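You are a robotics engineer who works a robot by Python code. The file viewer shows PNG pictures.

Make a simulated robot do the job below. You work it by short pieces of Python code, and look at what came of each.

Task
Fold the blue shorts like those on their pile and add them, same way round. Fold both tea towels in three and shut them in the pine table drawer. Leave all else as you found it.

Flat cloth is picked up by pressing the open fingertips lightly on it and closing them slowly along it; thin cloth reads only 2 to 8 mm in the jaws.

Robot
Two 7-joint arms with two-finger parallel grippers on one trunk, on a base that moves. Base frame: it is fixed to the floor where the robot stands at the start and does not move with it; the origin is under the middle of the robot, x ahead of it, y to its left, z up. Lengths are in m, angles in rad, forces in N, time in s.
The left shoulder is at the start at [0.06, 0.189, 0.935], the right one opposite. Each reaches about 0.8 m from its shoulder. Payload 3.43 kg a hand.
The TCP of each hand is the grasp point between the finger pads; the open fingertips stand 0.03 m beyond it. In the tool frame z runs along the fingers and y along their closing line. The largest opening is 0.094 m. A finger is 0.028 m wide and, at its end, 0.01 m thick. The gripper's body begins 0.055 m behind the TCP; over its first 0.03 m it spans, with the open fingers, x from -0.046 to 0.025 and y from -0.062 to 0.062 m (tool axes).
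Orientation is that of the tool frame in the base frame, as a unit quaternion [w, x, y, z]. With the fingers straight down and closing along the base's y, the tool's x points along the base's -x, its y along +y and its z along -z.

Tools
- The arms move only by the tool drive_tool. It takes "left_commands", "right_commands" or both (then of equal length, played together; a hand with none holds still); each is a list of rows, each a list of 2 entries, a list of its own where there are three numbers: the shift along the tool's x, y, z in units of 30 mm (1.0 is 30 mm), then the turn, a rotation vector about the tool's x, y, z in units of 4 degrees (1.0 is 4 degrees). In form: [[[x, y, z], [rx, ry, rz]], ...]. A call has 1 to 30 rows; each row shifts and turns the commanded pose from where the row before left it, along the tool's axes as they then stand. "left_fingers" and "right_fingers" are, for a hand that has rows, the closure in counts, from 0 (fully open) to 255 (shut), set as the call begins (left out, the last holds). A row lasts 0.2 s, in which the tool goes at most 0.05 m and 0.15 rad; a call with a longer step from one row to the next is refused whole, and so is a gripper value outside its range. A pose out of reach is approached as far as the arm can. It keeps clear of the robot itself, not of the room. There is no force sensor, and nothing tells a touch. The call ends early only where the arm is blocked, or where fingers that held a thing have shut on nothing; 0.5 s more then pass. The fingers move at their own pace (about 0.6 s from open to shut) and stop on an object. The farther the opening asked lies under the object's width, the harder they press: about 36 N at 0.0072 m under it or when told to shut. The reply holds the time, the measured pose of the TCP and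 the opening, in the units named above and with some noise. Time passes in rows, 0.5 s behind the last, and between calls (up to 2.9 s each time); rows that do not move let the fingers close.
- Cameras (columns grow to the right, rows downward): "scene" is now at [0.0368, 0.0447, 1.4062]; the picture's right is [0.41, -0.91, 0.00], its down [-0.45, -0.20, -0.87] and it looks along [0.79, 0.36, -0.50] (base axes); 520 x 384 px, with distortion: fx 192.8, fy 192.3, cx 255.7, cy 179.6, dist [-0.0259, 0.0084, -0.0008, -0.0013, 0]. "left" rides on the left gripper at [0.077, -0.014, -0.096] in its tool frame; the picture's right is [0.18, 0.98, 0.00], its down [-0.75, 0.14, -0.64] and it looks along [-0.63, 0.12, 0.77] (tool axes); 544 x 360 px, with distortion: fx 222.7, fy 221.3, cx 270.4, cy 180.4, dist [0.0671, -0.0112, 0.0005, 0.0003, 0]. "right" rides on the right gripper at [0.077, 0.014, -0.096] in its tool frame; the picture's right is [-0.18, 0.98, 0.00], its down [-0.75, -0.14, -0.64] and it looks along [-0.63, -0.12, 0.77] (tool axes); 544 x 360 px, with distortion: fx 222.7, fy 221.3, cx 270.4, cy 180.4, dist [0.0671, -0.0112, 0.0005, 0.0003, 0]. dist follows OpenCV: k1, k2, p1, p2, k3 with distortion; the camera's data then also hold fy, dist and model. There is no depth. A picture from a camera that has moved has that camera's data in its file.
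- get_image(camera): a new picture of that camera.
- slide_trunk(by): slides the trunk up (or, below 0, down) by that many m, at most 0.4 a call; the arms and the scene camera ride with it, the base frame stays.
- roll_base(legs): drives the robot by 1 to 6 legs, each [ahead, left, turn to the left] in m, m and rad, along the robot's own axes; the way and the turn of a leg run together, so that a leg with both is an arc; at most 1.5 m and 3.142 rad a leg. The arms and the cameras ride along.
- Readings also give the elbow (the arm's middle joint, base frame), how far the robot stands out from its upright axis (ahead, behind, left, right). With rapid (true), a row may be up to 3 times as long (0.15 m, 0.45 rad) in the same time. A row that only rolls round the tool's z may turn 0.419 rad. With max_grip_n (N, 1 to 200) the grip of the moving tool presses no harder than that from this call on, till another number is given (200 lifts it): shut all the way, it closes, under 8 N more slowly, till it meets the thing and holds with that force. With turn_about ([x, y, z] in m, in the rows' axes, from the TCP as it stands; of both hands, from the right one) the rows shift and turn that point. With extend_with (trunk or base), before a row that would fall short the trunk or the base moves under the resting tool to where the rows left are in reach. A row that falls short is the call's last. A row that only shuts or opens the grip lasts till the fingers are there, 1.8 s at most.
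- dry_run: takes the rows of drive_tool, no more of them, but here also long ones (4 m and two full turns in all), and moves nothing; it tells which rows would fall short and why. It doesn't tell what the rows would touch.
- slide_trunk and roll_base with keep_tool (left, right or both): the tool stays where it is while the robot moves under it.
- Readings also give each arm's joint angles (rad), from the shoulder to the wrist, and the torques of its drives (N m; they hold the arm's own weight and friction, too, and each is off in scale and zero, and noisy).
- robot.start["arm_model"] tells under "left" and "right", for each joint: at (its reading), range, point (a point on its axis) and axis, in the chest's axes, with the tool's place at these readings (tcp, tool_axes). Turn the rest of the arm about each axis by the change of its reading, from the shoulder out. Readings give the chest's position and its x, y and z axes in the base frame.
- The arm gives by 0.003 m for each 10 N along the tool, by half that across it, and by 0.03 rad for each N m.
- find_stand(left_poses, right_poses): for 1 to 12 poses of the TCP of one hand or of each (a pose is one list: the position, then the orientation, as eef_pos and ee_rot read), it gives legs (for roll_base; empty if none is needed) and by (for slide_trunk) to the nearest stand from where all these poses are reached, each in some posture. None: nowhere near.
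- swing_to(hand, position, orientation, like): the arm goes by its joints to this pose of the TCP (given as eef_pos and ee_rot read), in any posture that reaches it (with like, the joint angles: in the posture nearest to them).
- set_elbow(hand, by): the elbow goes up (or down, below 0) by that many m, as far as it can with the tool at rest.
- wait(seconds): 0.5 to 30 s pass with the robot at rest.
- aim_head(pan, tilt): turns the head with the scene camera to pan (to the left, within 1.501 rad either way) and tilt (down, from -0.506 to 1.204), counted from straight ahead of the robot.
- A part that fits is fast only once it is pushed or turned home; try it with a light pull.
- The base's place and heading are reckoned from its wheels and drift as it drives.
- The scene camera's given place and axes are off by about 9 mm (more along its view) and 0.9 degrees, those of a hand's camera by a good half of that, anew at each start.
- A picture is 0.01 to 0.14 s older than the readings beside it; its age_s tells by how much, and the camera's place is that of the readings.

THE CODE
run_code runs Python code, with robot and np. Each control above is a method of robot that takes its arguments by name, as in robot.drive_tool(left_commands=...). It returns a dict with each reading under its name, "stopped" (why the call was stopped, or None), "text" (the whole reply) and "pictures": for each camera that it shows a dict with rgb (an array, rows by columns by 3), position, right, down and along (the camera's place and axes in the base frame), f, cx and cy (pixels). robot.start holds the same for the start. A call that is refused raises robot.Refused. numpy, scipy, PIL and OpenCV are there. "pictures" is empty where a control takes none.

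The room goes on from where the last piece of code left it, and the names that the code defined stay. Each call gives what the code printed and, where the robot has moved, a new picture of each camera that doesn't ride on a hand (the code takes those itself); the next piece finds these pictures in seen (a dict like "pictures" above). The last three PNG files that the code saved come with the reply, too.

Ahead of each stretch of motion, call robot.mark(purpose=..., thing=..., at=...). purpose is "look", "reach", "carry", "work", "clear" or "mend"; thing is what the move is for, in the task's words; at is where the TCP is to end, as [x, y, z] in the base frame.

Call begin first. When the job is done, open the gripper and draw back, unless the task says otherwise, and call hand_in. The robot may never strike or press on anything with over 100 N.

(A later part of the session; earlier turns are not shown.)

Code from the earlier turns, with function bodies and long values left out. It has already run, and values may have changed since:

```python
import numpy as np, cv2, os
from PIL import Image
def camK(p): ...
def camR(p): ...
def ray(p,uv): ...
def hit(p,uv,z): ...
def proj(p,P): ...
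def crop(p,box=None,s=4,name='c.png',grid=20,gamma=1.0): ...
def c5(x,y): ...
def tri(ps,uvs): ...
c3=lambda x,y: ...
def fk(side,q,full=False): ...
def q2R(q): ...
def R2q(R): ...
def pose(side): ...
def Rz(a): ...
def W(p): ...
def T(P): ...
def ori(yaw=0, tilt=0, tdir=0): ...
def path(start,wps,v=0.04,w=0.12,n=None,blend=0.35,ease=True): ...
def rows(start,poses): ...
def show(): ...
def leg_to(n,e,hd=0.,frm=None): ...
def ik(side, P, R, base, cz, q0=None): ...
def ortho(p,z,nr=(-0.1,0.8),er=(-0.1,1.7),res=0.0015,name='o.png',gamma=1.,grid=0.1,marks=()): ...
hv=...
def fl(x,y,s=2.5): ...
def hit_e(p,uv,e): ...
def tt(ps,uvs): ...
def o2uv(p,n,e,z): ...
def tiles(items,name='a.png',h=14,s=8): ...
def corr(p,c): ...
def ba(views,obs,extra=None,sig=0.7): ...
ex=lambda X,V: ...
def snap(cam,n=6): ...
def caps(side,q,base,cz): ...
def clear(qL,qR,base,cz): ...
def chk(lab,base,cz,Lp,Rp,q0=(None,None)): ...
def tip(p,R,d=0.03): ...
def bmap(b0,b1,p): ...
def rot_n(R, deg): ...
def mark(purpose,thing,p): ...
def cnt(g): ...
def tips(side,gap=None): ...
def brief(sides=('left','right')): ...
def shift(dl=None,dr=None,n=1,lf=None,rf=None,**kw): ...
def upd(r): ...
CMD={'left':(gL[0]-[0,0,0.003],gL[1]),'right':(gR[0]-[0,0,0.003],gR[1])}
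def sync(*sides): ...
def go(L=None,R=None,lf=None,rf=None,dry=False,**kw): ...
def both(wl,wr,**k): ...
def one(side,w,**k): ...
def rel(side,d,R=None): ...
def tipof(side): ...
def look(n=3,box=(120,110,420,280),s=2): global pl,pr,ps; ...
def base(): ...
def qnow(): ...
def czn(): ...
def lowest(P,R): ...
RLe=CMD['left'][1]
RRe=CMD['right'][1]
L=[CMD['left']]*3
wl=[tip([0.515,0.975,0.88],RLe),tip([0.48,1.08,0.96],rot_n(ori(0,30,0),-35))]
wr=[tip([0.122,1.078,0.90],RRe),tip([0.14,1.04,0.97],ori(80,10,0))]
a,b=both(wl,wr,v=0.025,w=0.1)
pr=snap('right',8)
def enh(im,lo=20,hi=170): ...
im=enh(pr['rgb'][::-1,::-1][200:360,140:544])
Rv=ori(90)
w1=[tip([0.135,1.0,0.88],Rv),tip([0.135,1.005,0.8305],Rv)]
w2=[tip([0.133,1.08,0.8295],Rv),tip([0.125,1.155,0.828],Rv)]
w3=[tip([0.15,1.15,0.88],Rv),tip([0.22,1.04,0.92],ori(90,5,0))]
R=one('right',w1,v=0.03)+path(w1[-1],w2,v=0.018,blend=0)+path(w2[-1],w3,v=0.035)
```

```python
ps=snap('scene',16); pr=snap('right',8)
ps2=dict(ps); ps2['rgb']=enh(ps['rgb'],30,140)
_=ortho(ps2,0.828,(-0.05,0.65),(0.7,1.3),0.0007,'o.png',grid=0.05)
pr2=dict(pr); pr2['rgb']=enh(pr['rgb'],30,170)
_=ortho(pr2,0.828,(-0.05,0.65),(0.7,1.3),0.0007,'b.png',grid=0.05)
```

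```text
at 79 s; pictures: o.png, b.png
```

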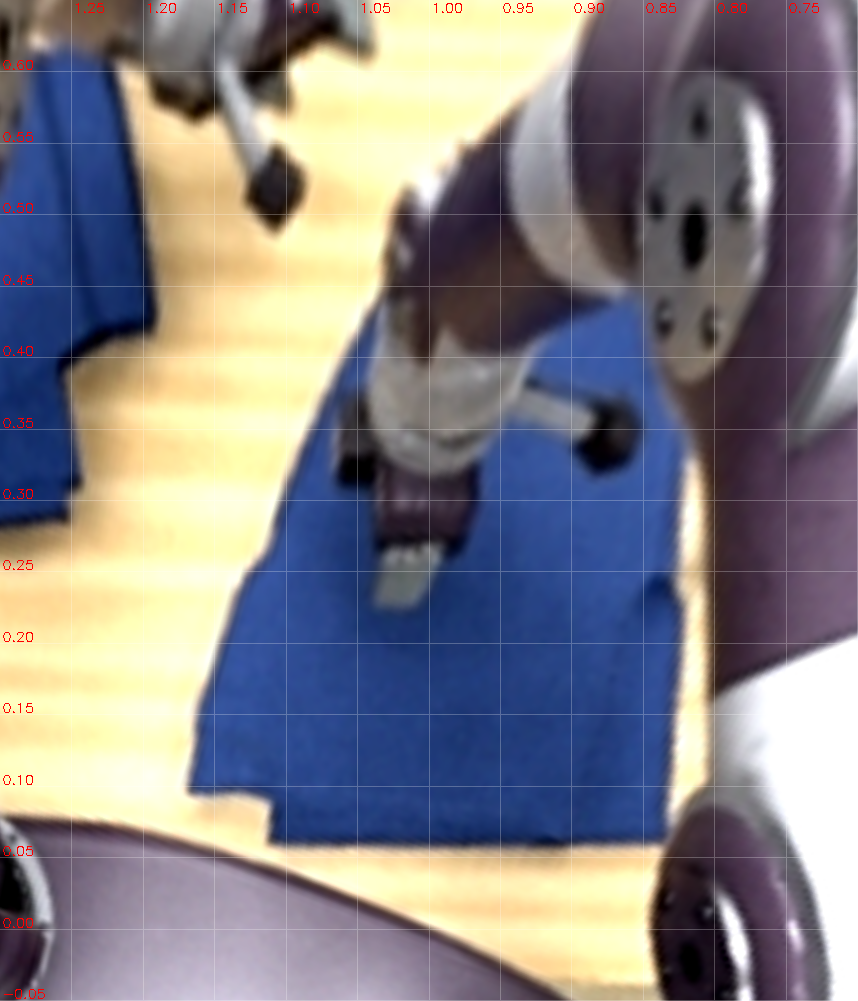

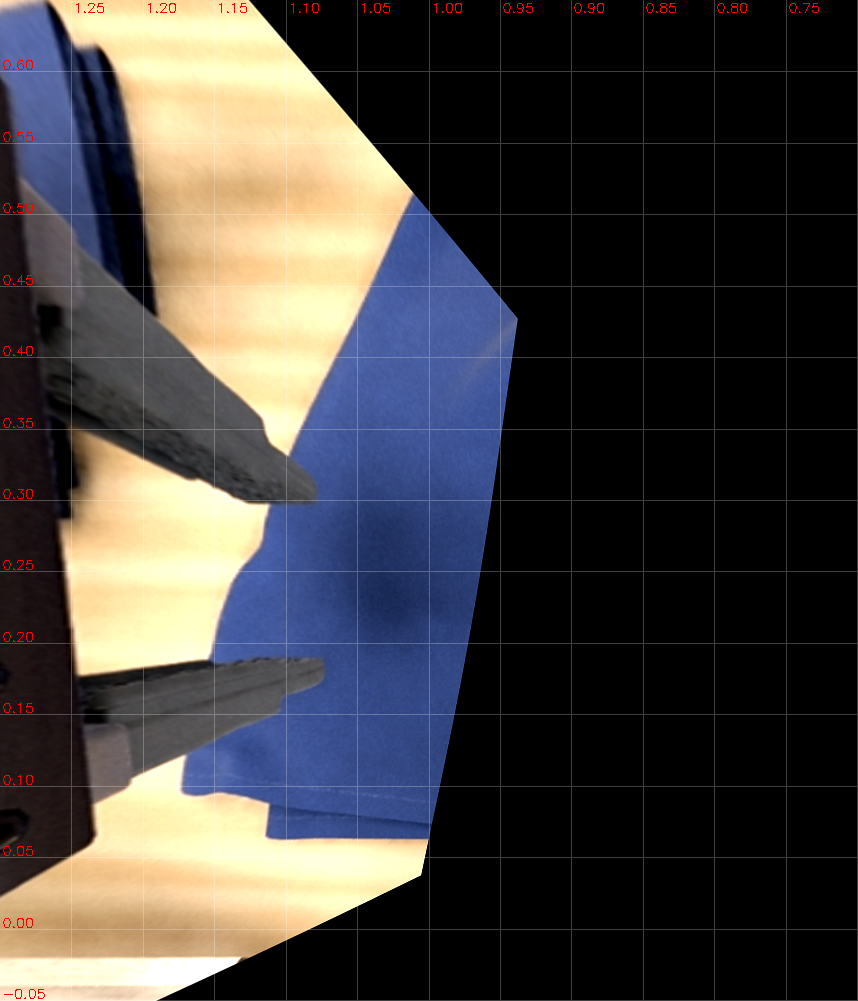

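```python
w1=[tip([0.15,0.95,0.88],Rv),tip([0.135,0.93,0.845],Rv),tip([0.135,0.928,0.829],Rv)]
mark('mend','blue shorts',w1[-1][0]); go(None,one('right',w1,v=0.025),rf=cnt(0.09)); brief(['right']); print(tipof('right'))
go(None,[rel('right',[0,0,-0.0015])]); brief(['right']); print(tipof('right'))
pr=snap('right',4); pr2=dict(pr); pr2['rgb']=enh(pr['rgb'],20,170); hv(pr2,'r.png')
```

```text
right tcp [0.1341 0.9267 0.8594] lowest tip z 0.8293 gap 0.09 tq [-0.32, -12.61, -6.87, -1.85, 0.0, -0.15, -0.05]
[0.135 0.928 0.829]
right tcp [0.1344 0.9274 0.8579] lowest tip z 0.8278 gap 0.09 tq [-0.2, -13.27, -6.92, -1.67, -0.04, -0.16, -0.01]
[0.135  0.928  0.8275]
at 82 s; pictures: scene, r.png
```

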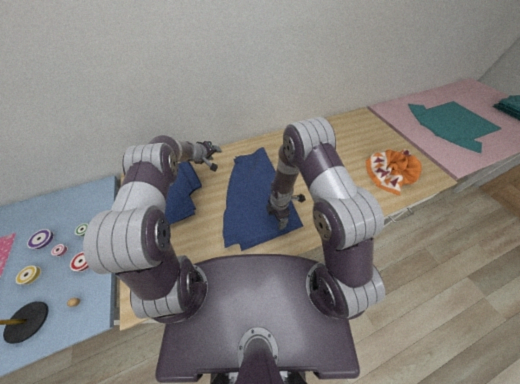

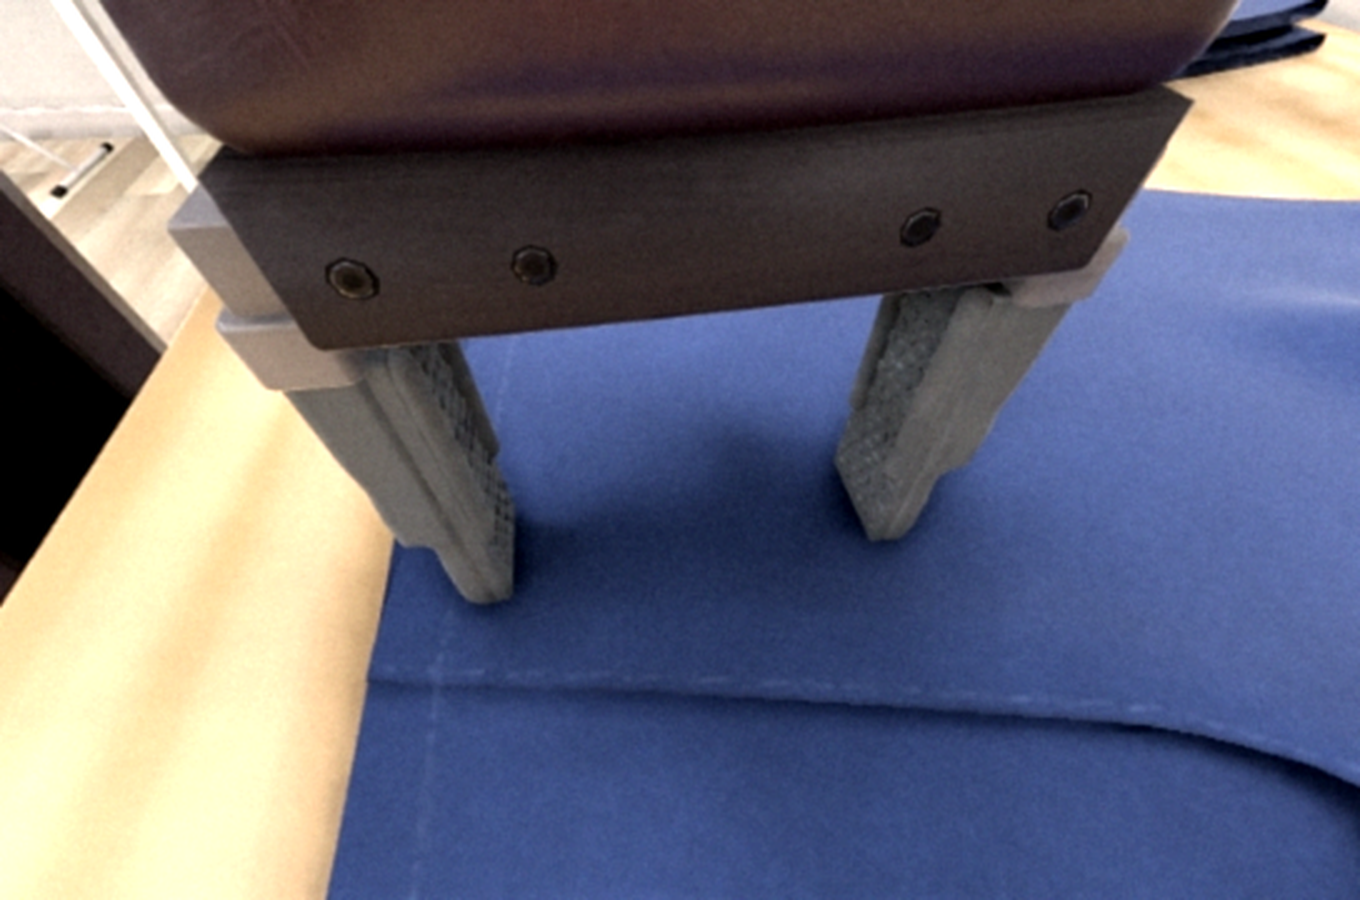

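```python
def blue_edges(p,z=0.828,nr=(0.0,0.35),er=(0.75,1.25),name='o.png',lo=20,hi=170):
    q=dict(p); q['rgb']=enh(p['rgb'],lo,hi); ortho(q,z,nr,er,0.0005,name,grid=0.05)
blue_edges(pr,name='b.png')
go(None,one('right',[rel('right',[0,-0.004,-0.0008]),rel('right',[-0.001,-0.025,-0.0008])],v=0.012,blend=0)); brief(['right'])
pr=snap('right',4); blue_edges(pr); ps=snap('scene',8); blue_edges(ps,nr=(0,0.6),name='a.png',lo=30,hi=140)
```

```text
right tcp [0.1334 0.902  0.857 ] lowest tip z 0.8268 gap 0.09 tq [-0.12, -13.3, -6.64, -1.7, -0.02, -0.15, -0.02]
at 83 s; pictures: scene, b.png, o.png, a.png
```

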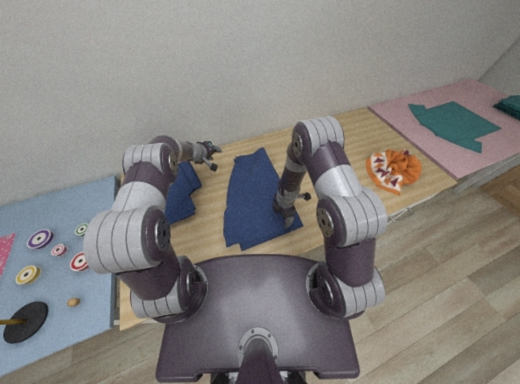

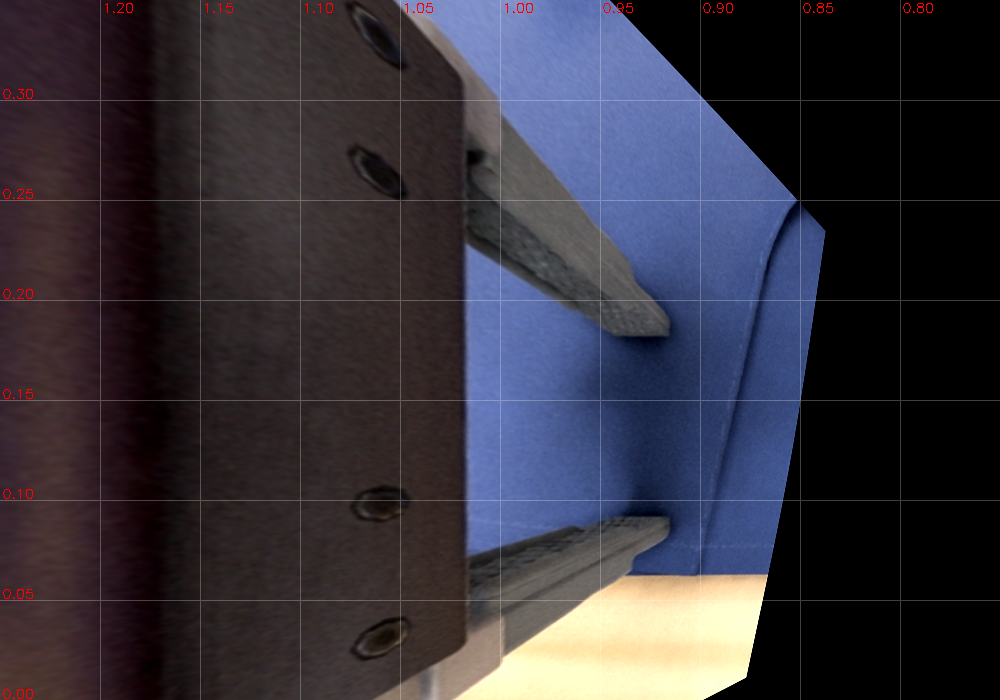

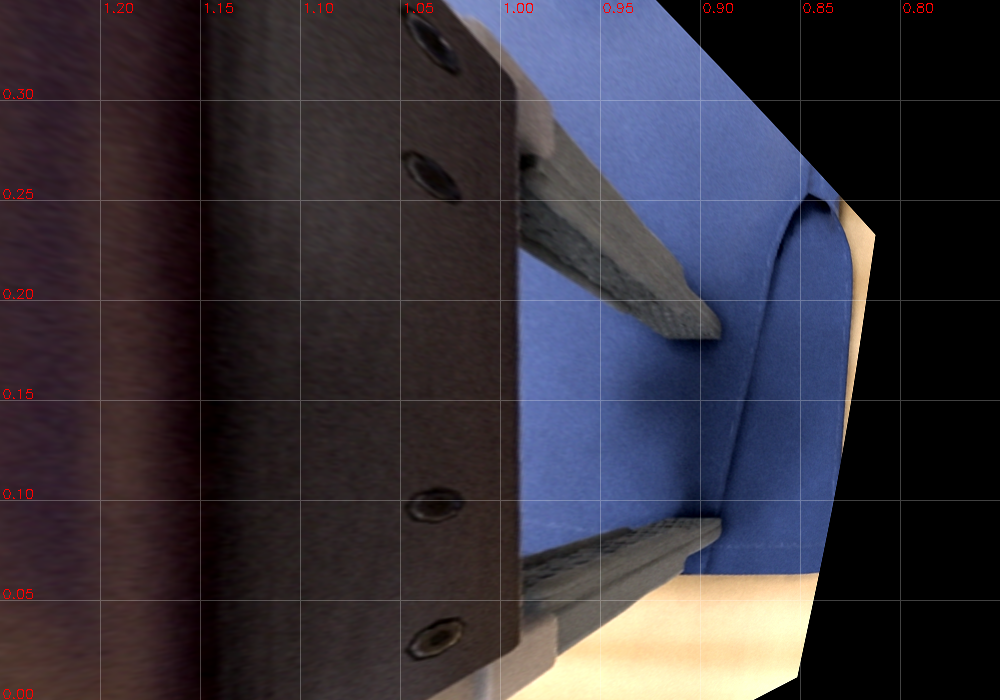

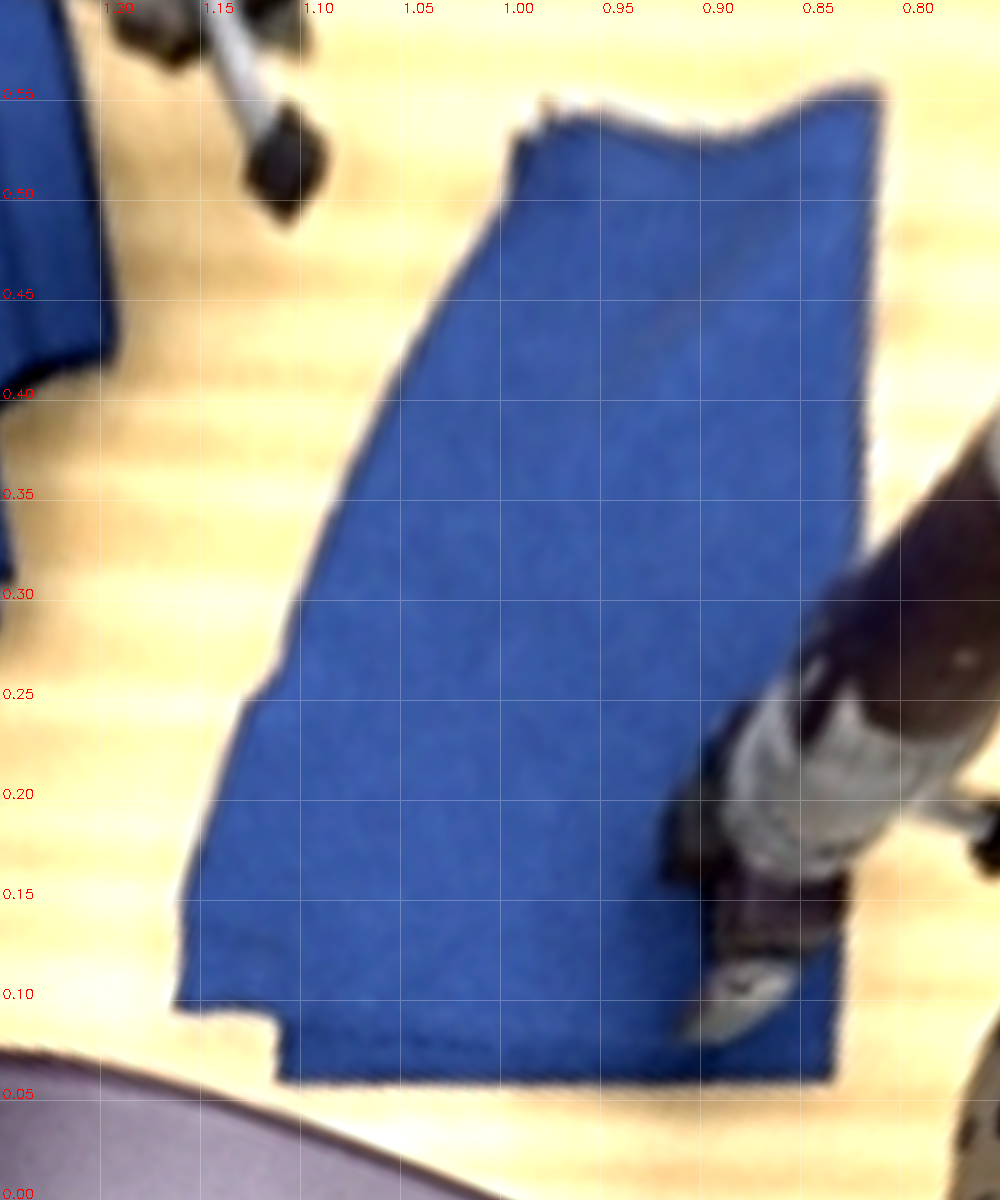

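```python
a=rel('right',[0,0.0,-0.0012]); b_=rel('right',[-0.002,-0.028,-0.0012])
go(None,[a,a]+path(a,[b_],v=0.012,blend=0)); brief(['right']); print(tipof('right'))
pr=snap('right',4); blue_edges(pr); ps=snap('scene',8); blue_edges(ps,nr=(0,0.6),name='a.png',lo=30,hi=140)
```

```text
right tcp [0.1315 0.8743 0.8558] lowest tip z 0.8255 gap 0.09 tq [0.32, -12.86, -6.26, -1.11, -0.01, -0.08, -0.04]
[0.132  0.875  0.8255]
at 84 s; pictures: scene, o.png, a.png
```

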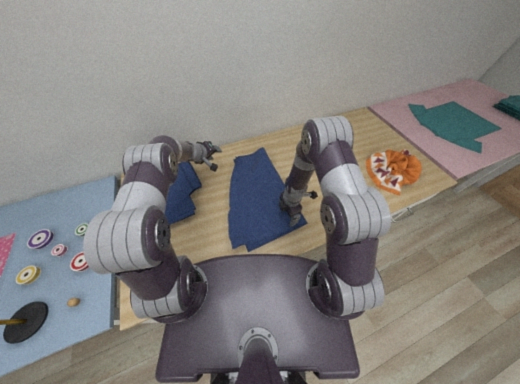

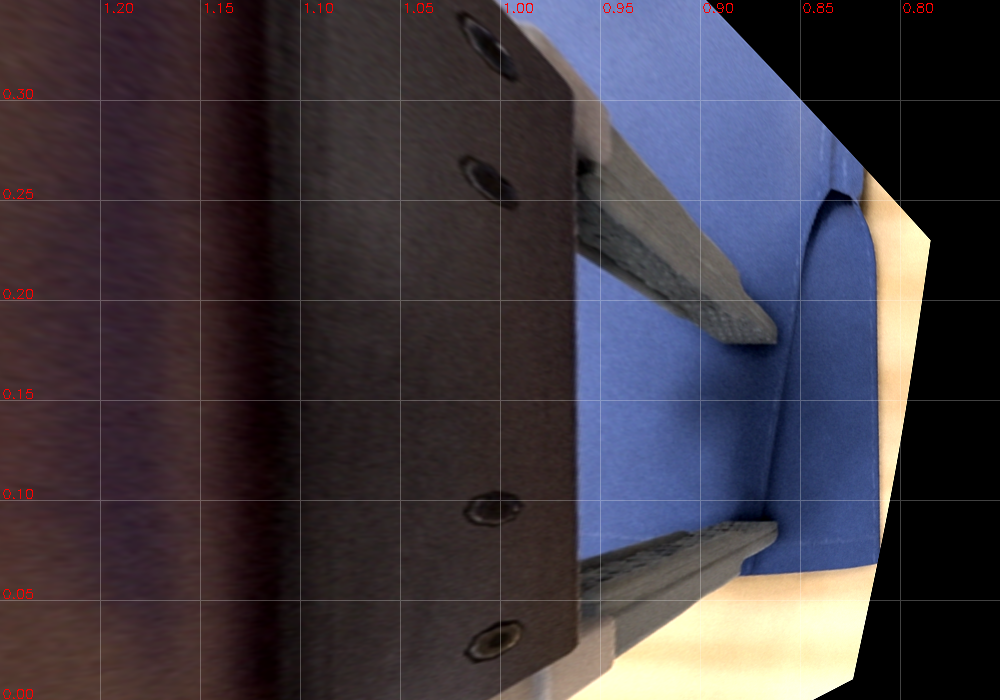

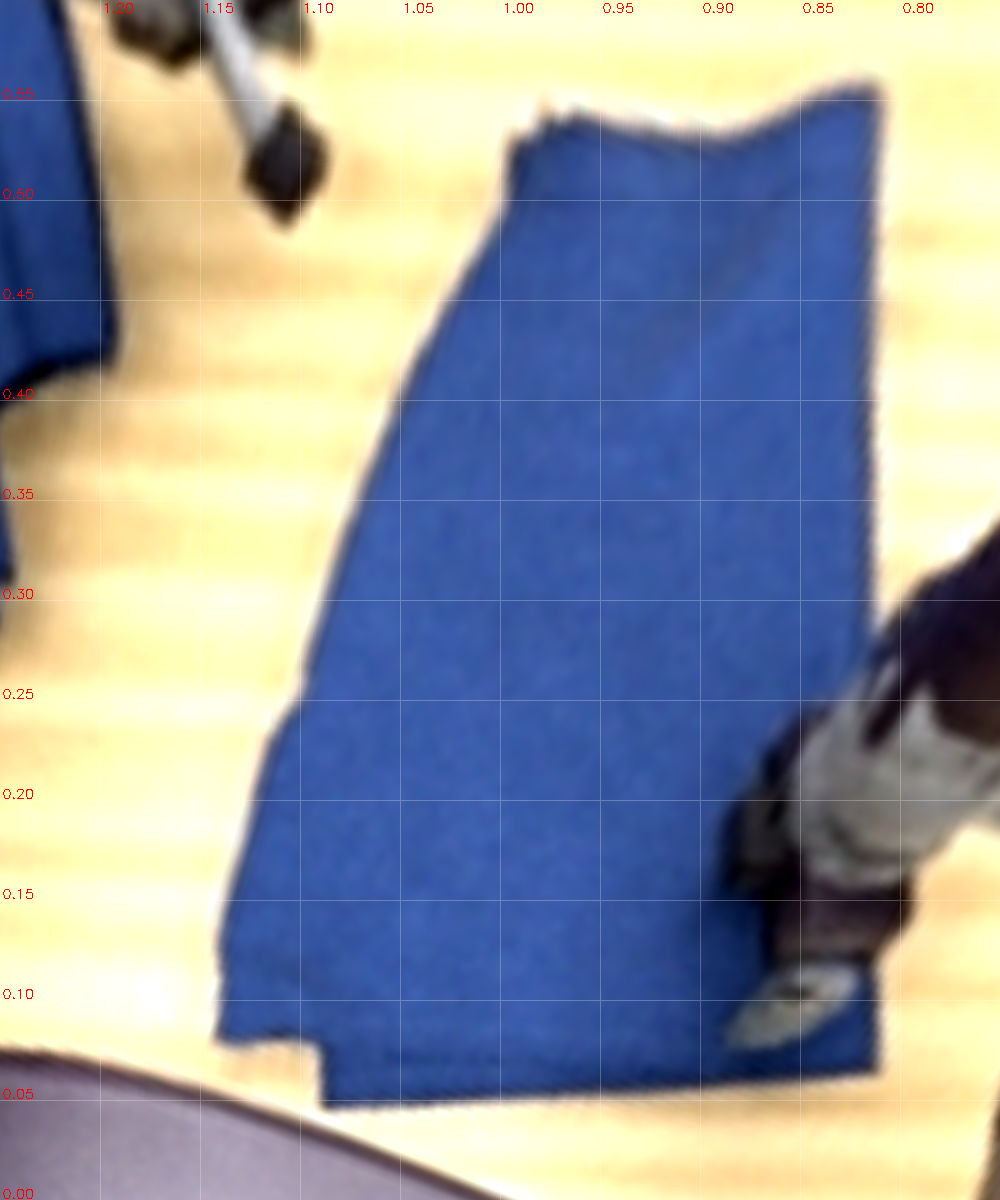

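```python
RLp=ori(-90,8,180)
wl=[tip([0.30,1.13,0.95],ori(-40,12,-30)),tip([0.10,1.10,0.90],ori(-85,4,180)),tip([0.053,1.076,0.85],RLp),tip([0.052,1.075,0.8225],RLp)]
chk('pin',base(),czn(),wl[-1],CMD['right'],(np.array([-0.7,0.3,0.8,1.9,0,0.2,0.]),qnow()[1]))
L=one('left',wl,v=0.04)
if go(L,None,dry=True):
    mark('mend','blue shorts',wl[-1][0]); go(L,None,lf=250,max_grip_n=20); brief(); print(tipof('left')); look()
```

```text
pin L err 0.000 0.00 [-0.66  0.77  0.26  2.28 -0.91 -0.15  0.35] R err 0.000 0.00 [-0.17  0.64  0.49  1.9  -0.01  0.12 -1.76] clear (0.059, 0.033)
STOPPED: stopped in row 20 (left hand): the arm was blocked; the commanded pose is now the measured one
>> stopped in row 20 (left hand): the arm was blocked; the commanded pose is now the measured one
left tcp [0.0553 1.0754 0.8569] lowest tip z 0.8270 gap 0.0022 tq [0.47, -8.73, -5.06, -1.06, 0.14, -0.11, 0.2]
right tcp [0.131  0.8738 0.8571] lowest tip z 0.8269 gap 0.09 tq [0.17, -13.6, -6.6, -1.31, 0.01, -0.07, -0.02]
[0.0511 1.0754 0.8272]
at 89 s; pictures: scene, h.png, a.png
```

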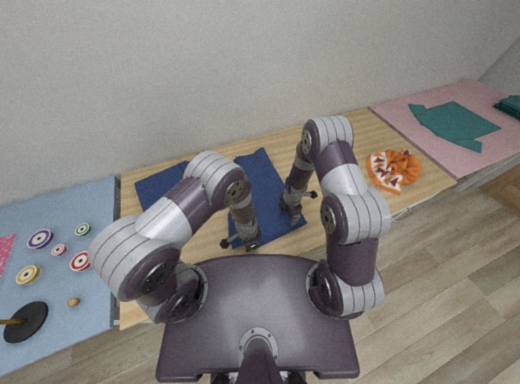

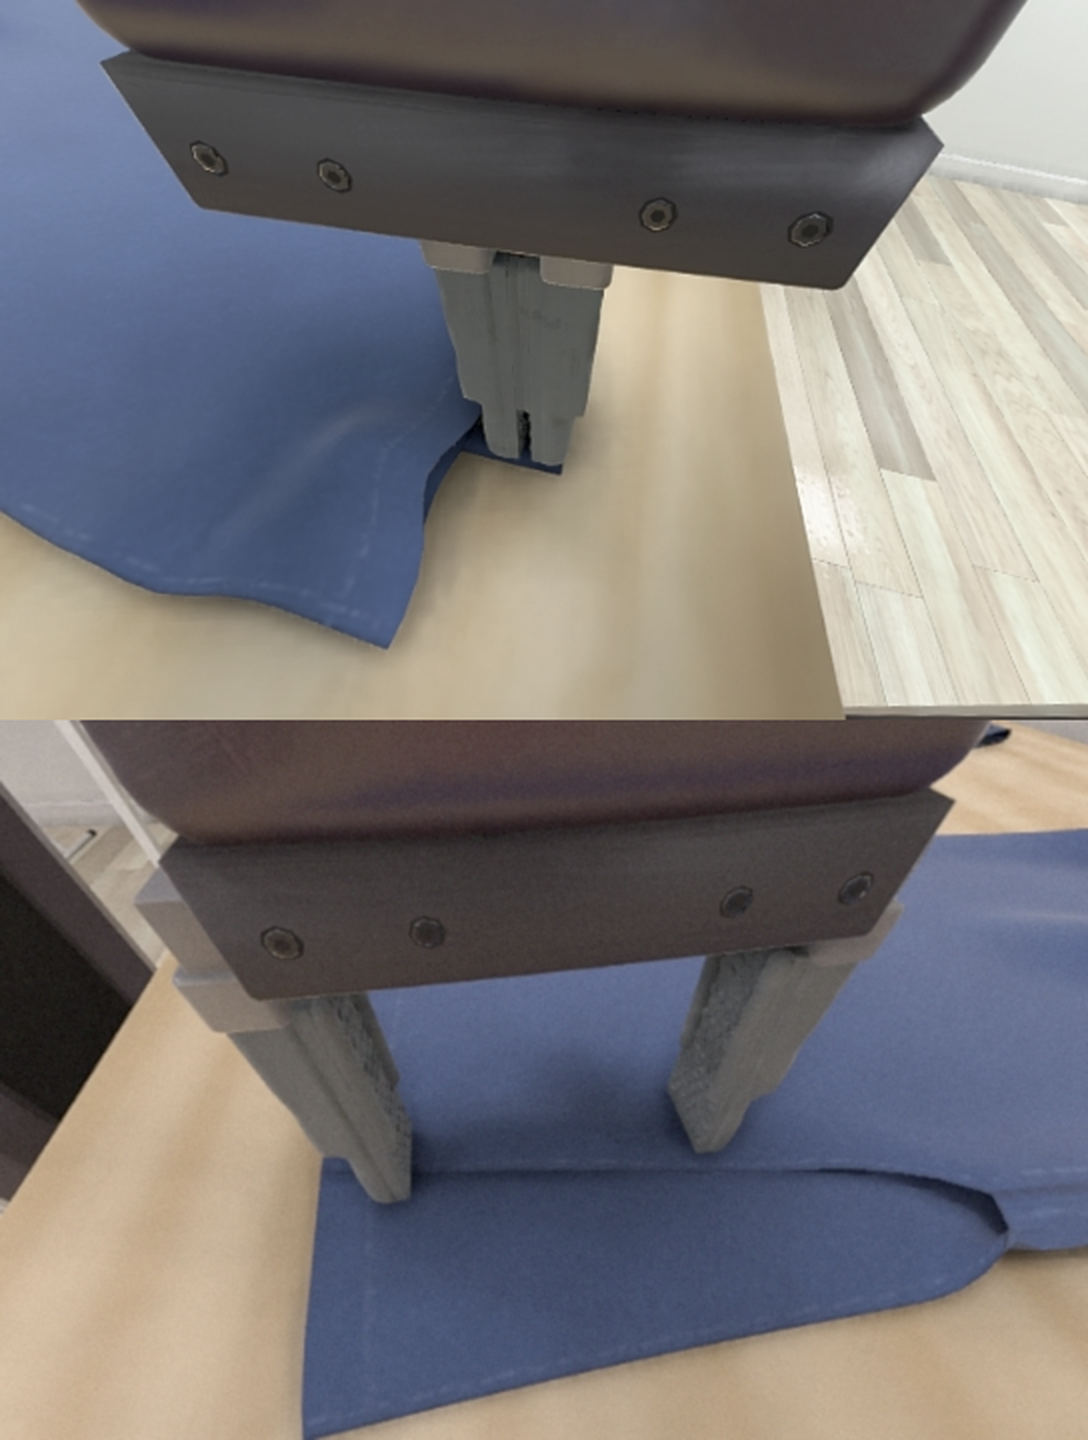

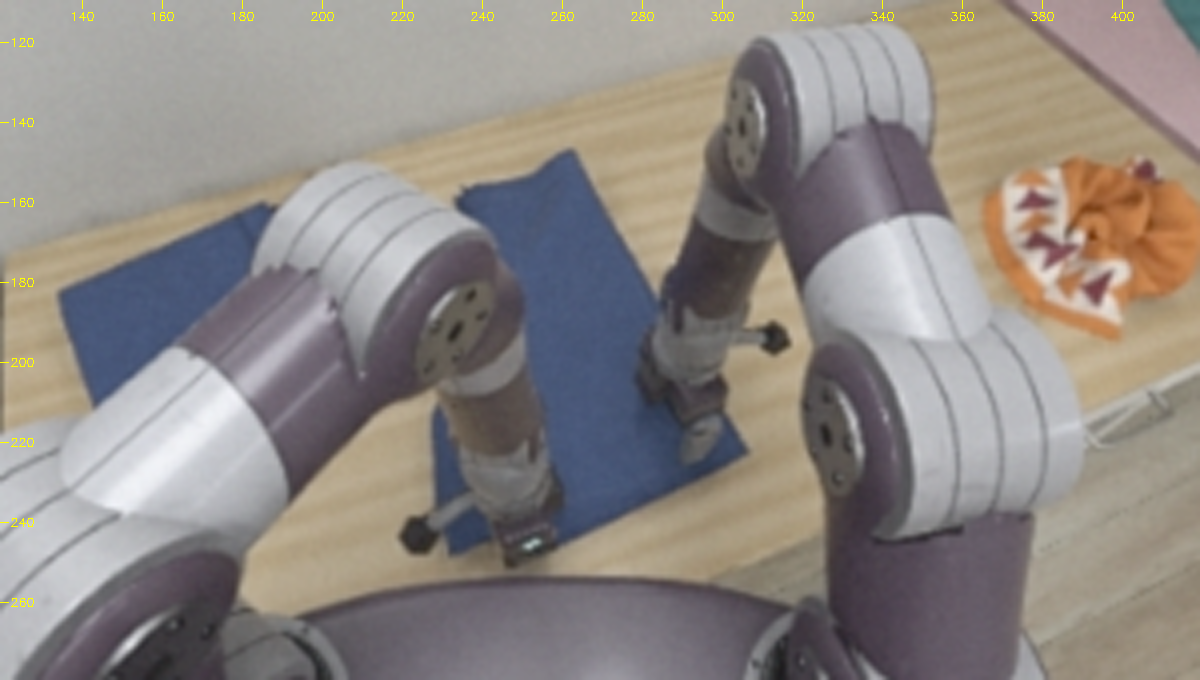

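```python
sync()
a=rel('right',[0,0.0,-0.0014]); b_=rel('right',[-0.001,-0.028,-0.0014])
R=[a,a]+path(a,[b_],v=0.012,blend=0); L=[rel('left',[0,0,-0.0015])]
mark('mend','blue shorts',b_[0]); go(L,R); brief()
pr=snap('right',4); blue_edges(pr); ps=snap('scene',8); blue_edges(ps,nr=(0,0.6),name='a.png',lo=30,hi=140); pl=snap('left',3); blue_edges(pl,name='b.png',lo=10,hi=170)
```

```text
left tcp [0.0553 1.0754 0.8564] lowest tip z 0.8265 gap 0.0022 tq [0.5, -7.04, -4.92, -1.42, 0.08, -0.28, 0.25]
right tcp [0.1309 0.8469 0.8555] lowest tip z 0.8253 gap 0.0898 tq [0.11, -13.84, -7.35, -2.0, 0.03, -0.18, -0.03]
at 91 s; pictures: scene, o.png, a.png, b.png
```

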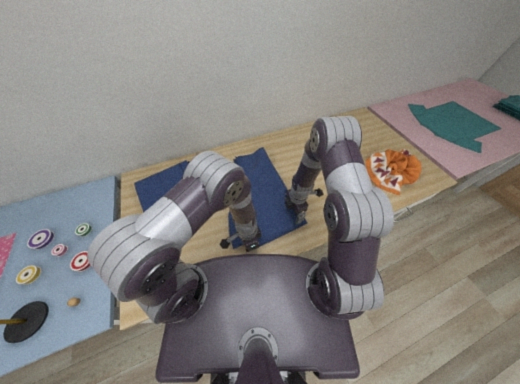

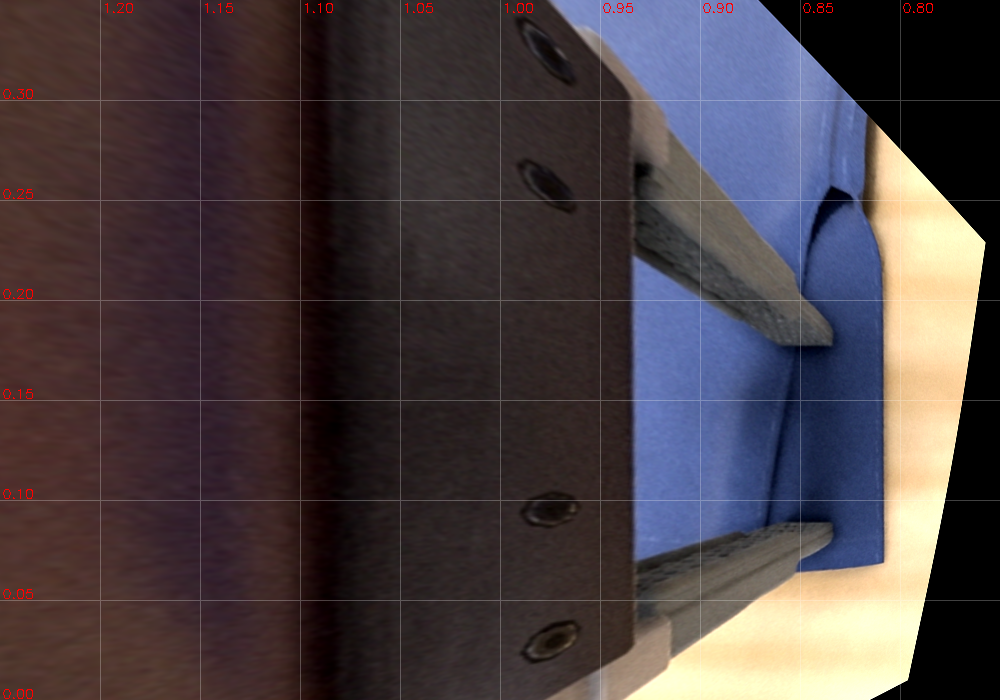

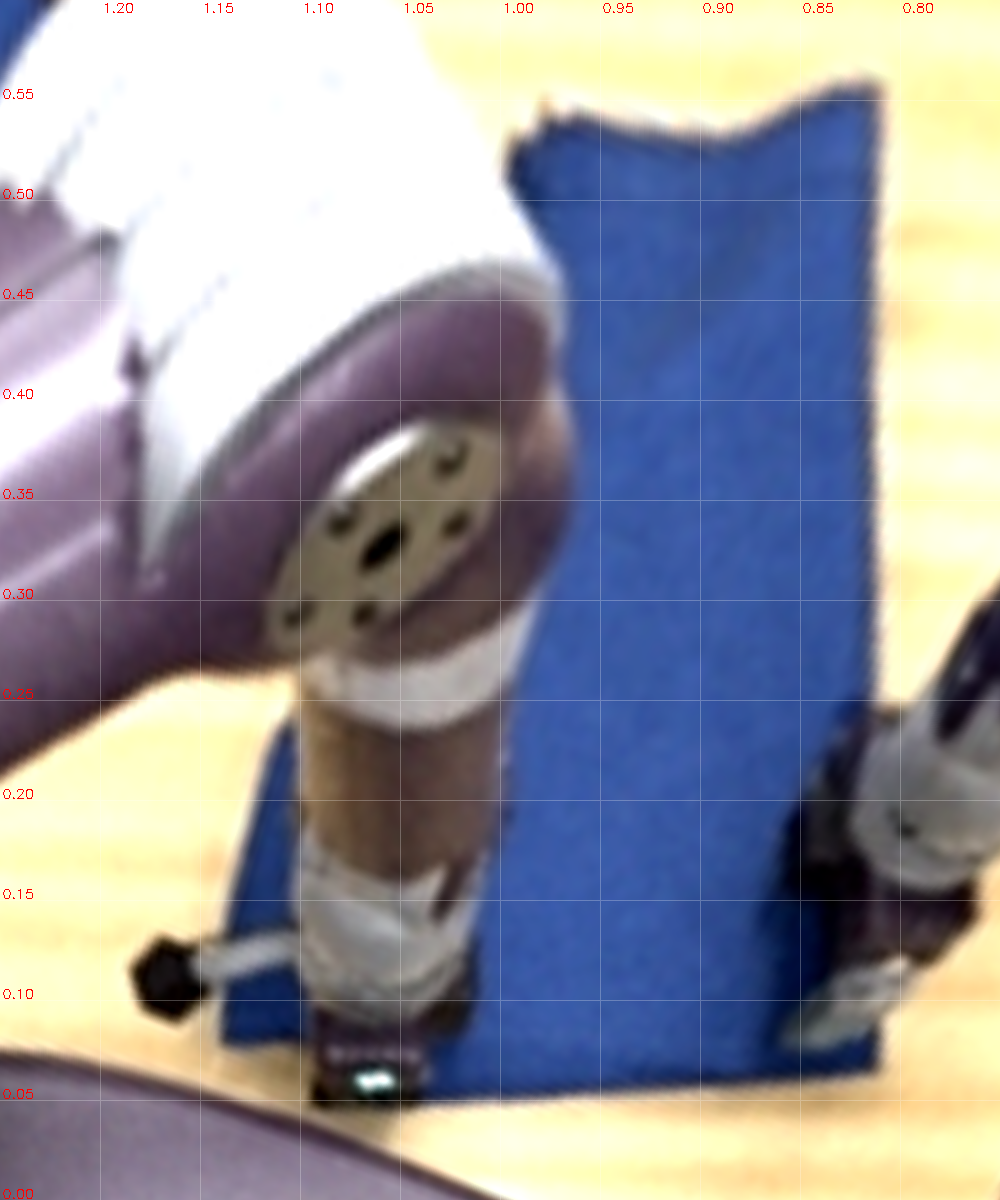

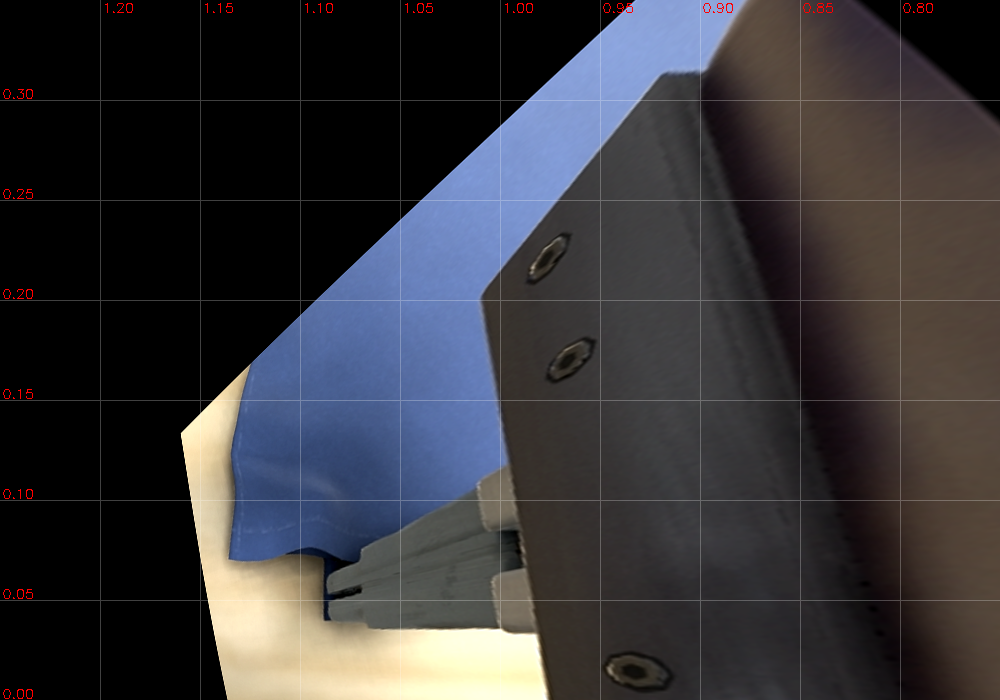

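```python
w=[tip([0.132,0.855,0.84],Rv),tip([0.134,0.895,0.84],Rv),tip([0.134,0.898,0.8235],Rv)]
R=one('right',w,v=0.02); e_=tip([0.133,0.868,0.8235],Rv)
mark('mend','blue shorts',e_[0]); go(None,R+[w[-1]]+path(w[-1],[e_],v=0.012,blend=0)); brief()
pr=snap('right',4); blue_edges(pr); ps=snap('scene',8); blue_edges(ps,nr=(0,0.6),name='a.png',lo=30,hi=140); pl=snap('left',3); blue_edges(pl,name='b.png',lo=10,hi=170)
```

```text
right off aim by [0.0009 0.0026 0.0017]
left tcp [0.0552 1.0753 0.8564] lowest tip z 0.8265 gap 0.0022 tq [0.93, -6.87, -4.27, -0.91, 0.02, -0.01, 0.23]
right tcp [0.1339 0.8706 0.8552] lowest tip z 0.8248 gap 0.0898 tq [1.44, -11.33, -5.85, -1.59, -0.08, -0.34, 0.01]
at 94 s; pictures: scene, o.png, a.png, b.png
```

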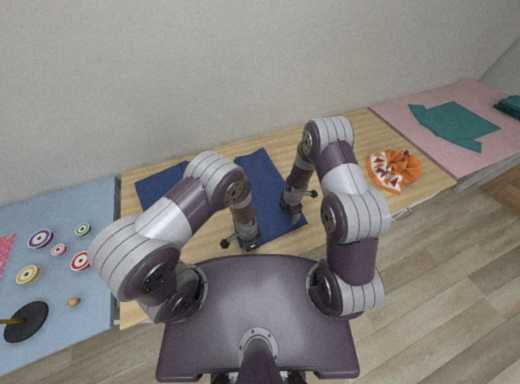

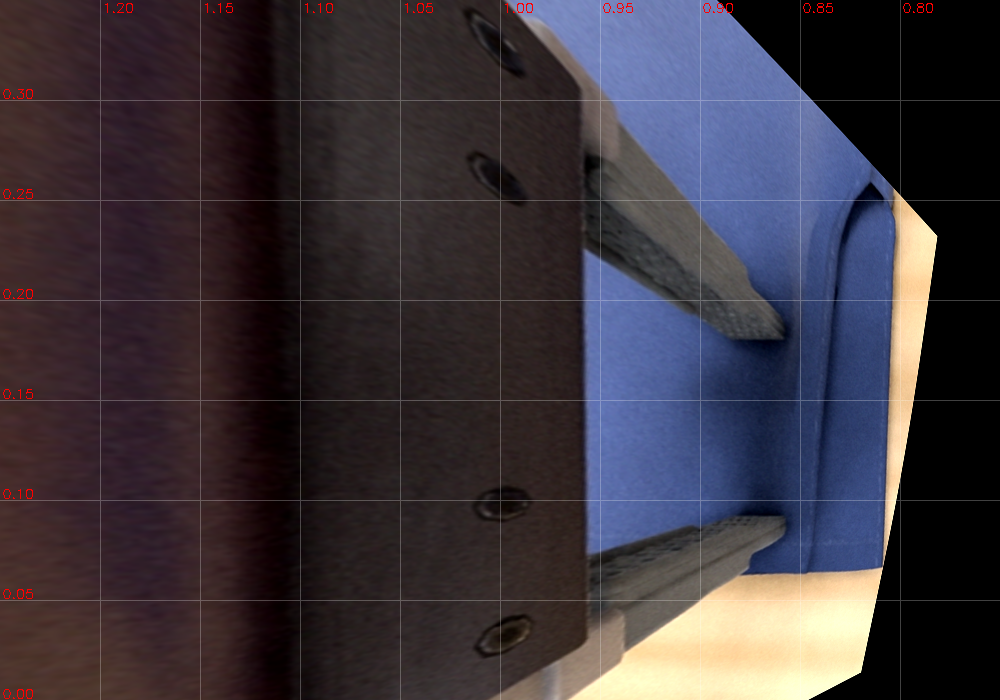

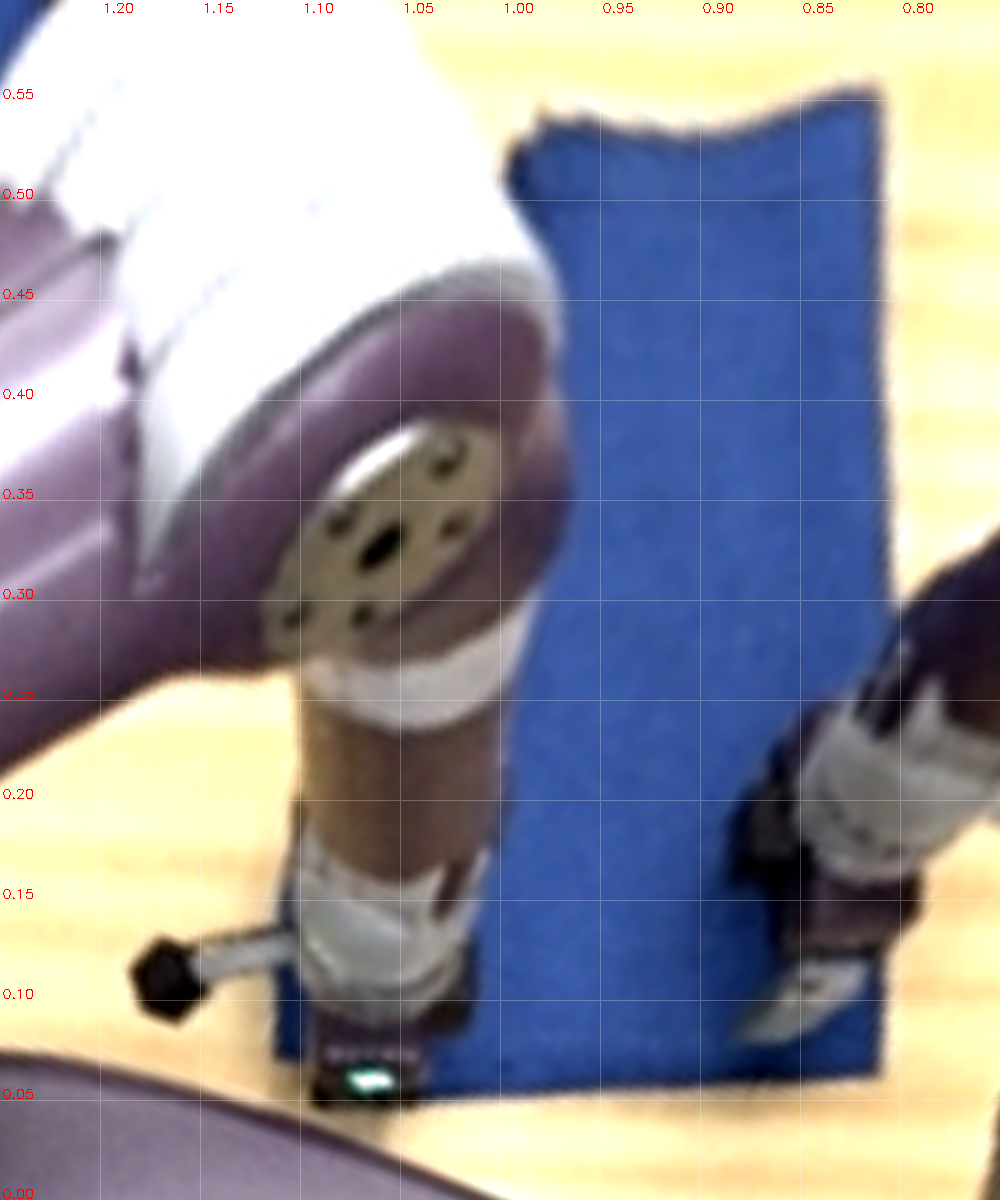

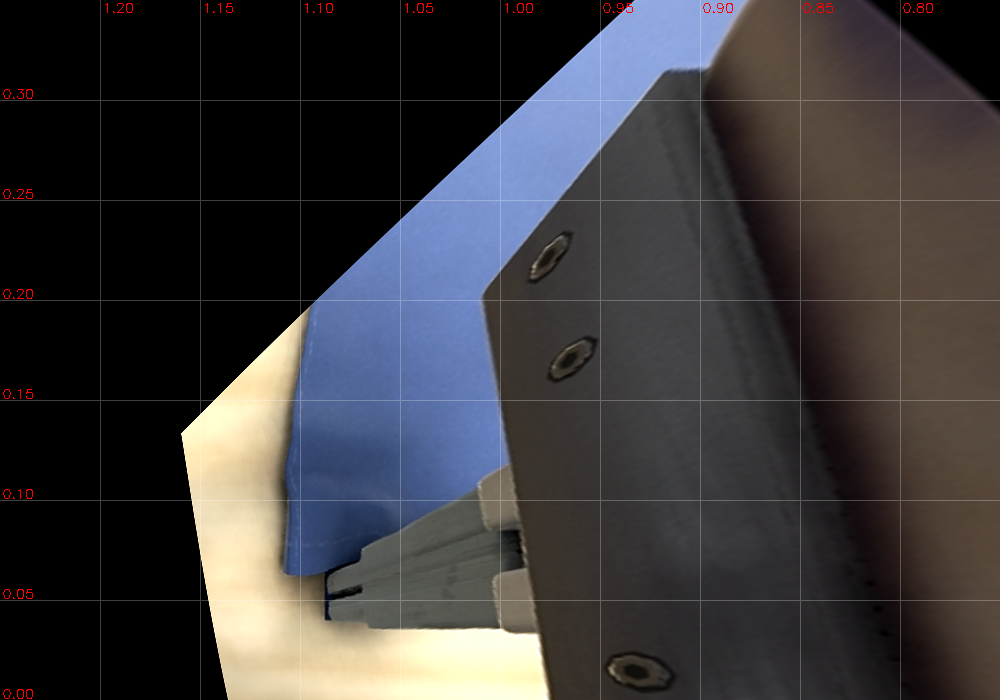

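```python
e_=tip([0.133,0.842,0.8238],Rv)
mark('mend','blue shorts',e_[0]); go(None,one('right',[e_],v=0.012,blend=0)); brief()
pr=snap('right',4); blue_edges(pr); pl=snap('left',3); blue_edges(pl,name='b.png',lo=10,hi=170)
wl=[tip([0.05,1.077,0.87],RLp),tip([0.14,1.16,0.95],ori(-50,10,0)),tip([0.26,1.17,0.97],ori(-20,30,-30))]
wr=[tip([0.135,0.842,0.87],Rv),tip([0.17,0.76,0.94],ori(65,10,10)),tip([0.22,0.70,0.97],ori(35,25,25))]
L,R=both(wl,wr,v=0.035)
if go(L,R,dry=True):
    mark('clear','blue shorts',wl[-1][0]); go(L,R,lf=cnt(0.06),rf=cnt(0.06)); show()
    ps=snap('scene',12); blue_edges(ps,nr=(0,0.6),name='a.png',lo=30,hi=140)
```

```text
right off aim by [0.0008 0.0027 0.0015]
left tcp [0.0553 1.0749 0.8564] lowest tip z 0.8265 gap 0.0022 tq [0.66, -7.19, -4.2, -0.42, 0.0, 0.0, 0.27]
right tcp [0.1338 0.8447 0.8553] lowest tip z 0.8250 gap 0.0898 tq [1.28, -12.37, -6.79, -1.91, -0.1, -0.37, 0.01]
left T [0.2473 1.177  0.9948] z [ 0.43 -0.25 -0.87] y [ 0.36  0.93 -0.09] gap 0.0602 q [0.07, -0.087, 0.754, 2.208, -0.447, -0.276, 0.41] tq [0.39, -7.21, -6.2, -2.54, 0.15, -0.72, 0.25]
right T [0.2091 0.6956 0.9966] z [ 0.39  0.18 -0.91] y [-0.56  0.83 -0.08] gap 0.0588 q [0.363, 0.532, 0.347, 1.595, 0.738, 0.614, -1.939] tq [0.45, -15.23, -9.17, -4.86, 0.23, 0.11, -0.04]
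t 98.5 base T [-0.1695  1.1358] hd -0.362 chest z 1.163 out [0.56, 0.25, 0.26, 0.4]
at 98 s; pictures: scene, o.png, b.png, a.png
```

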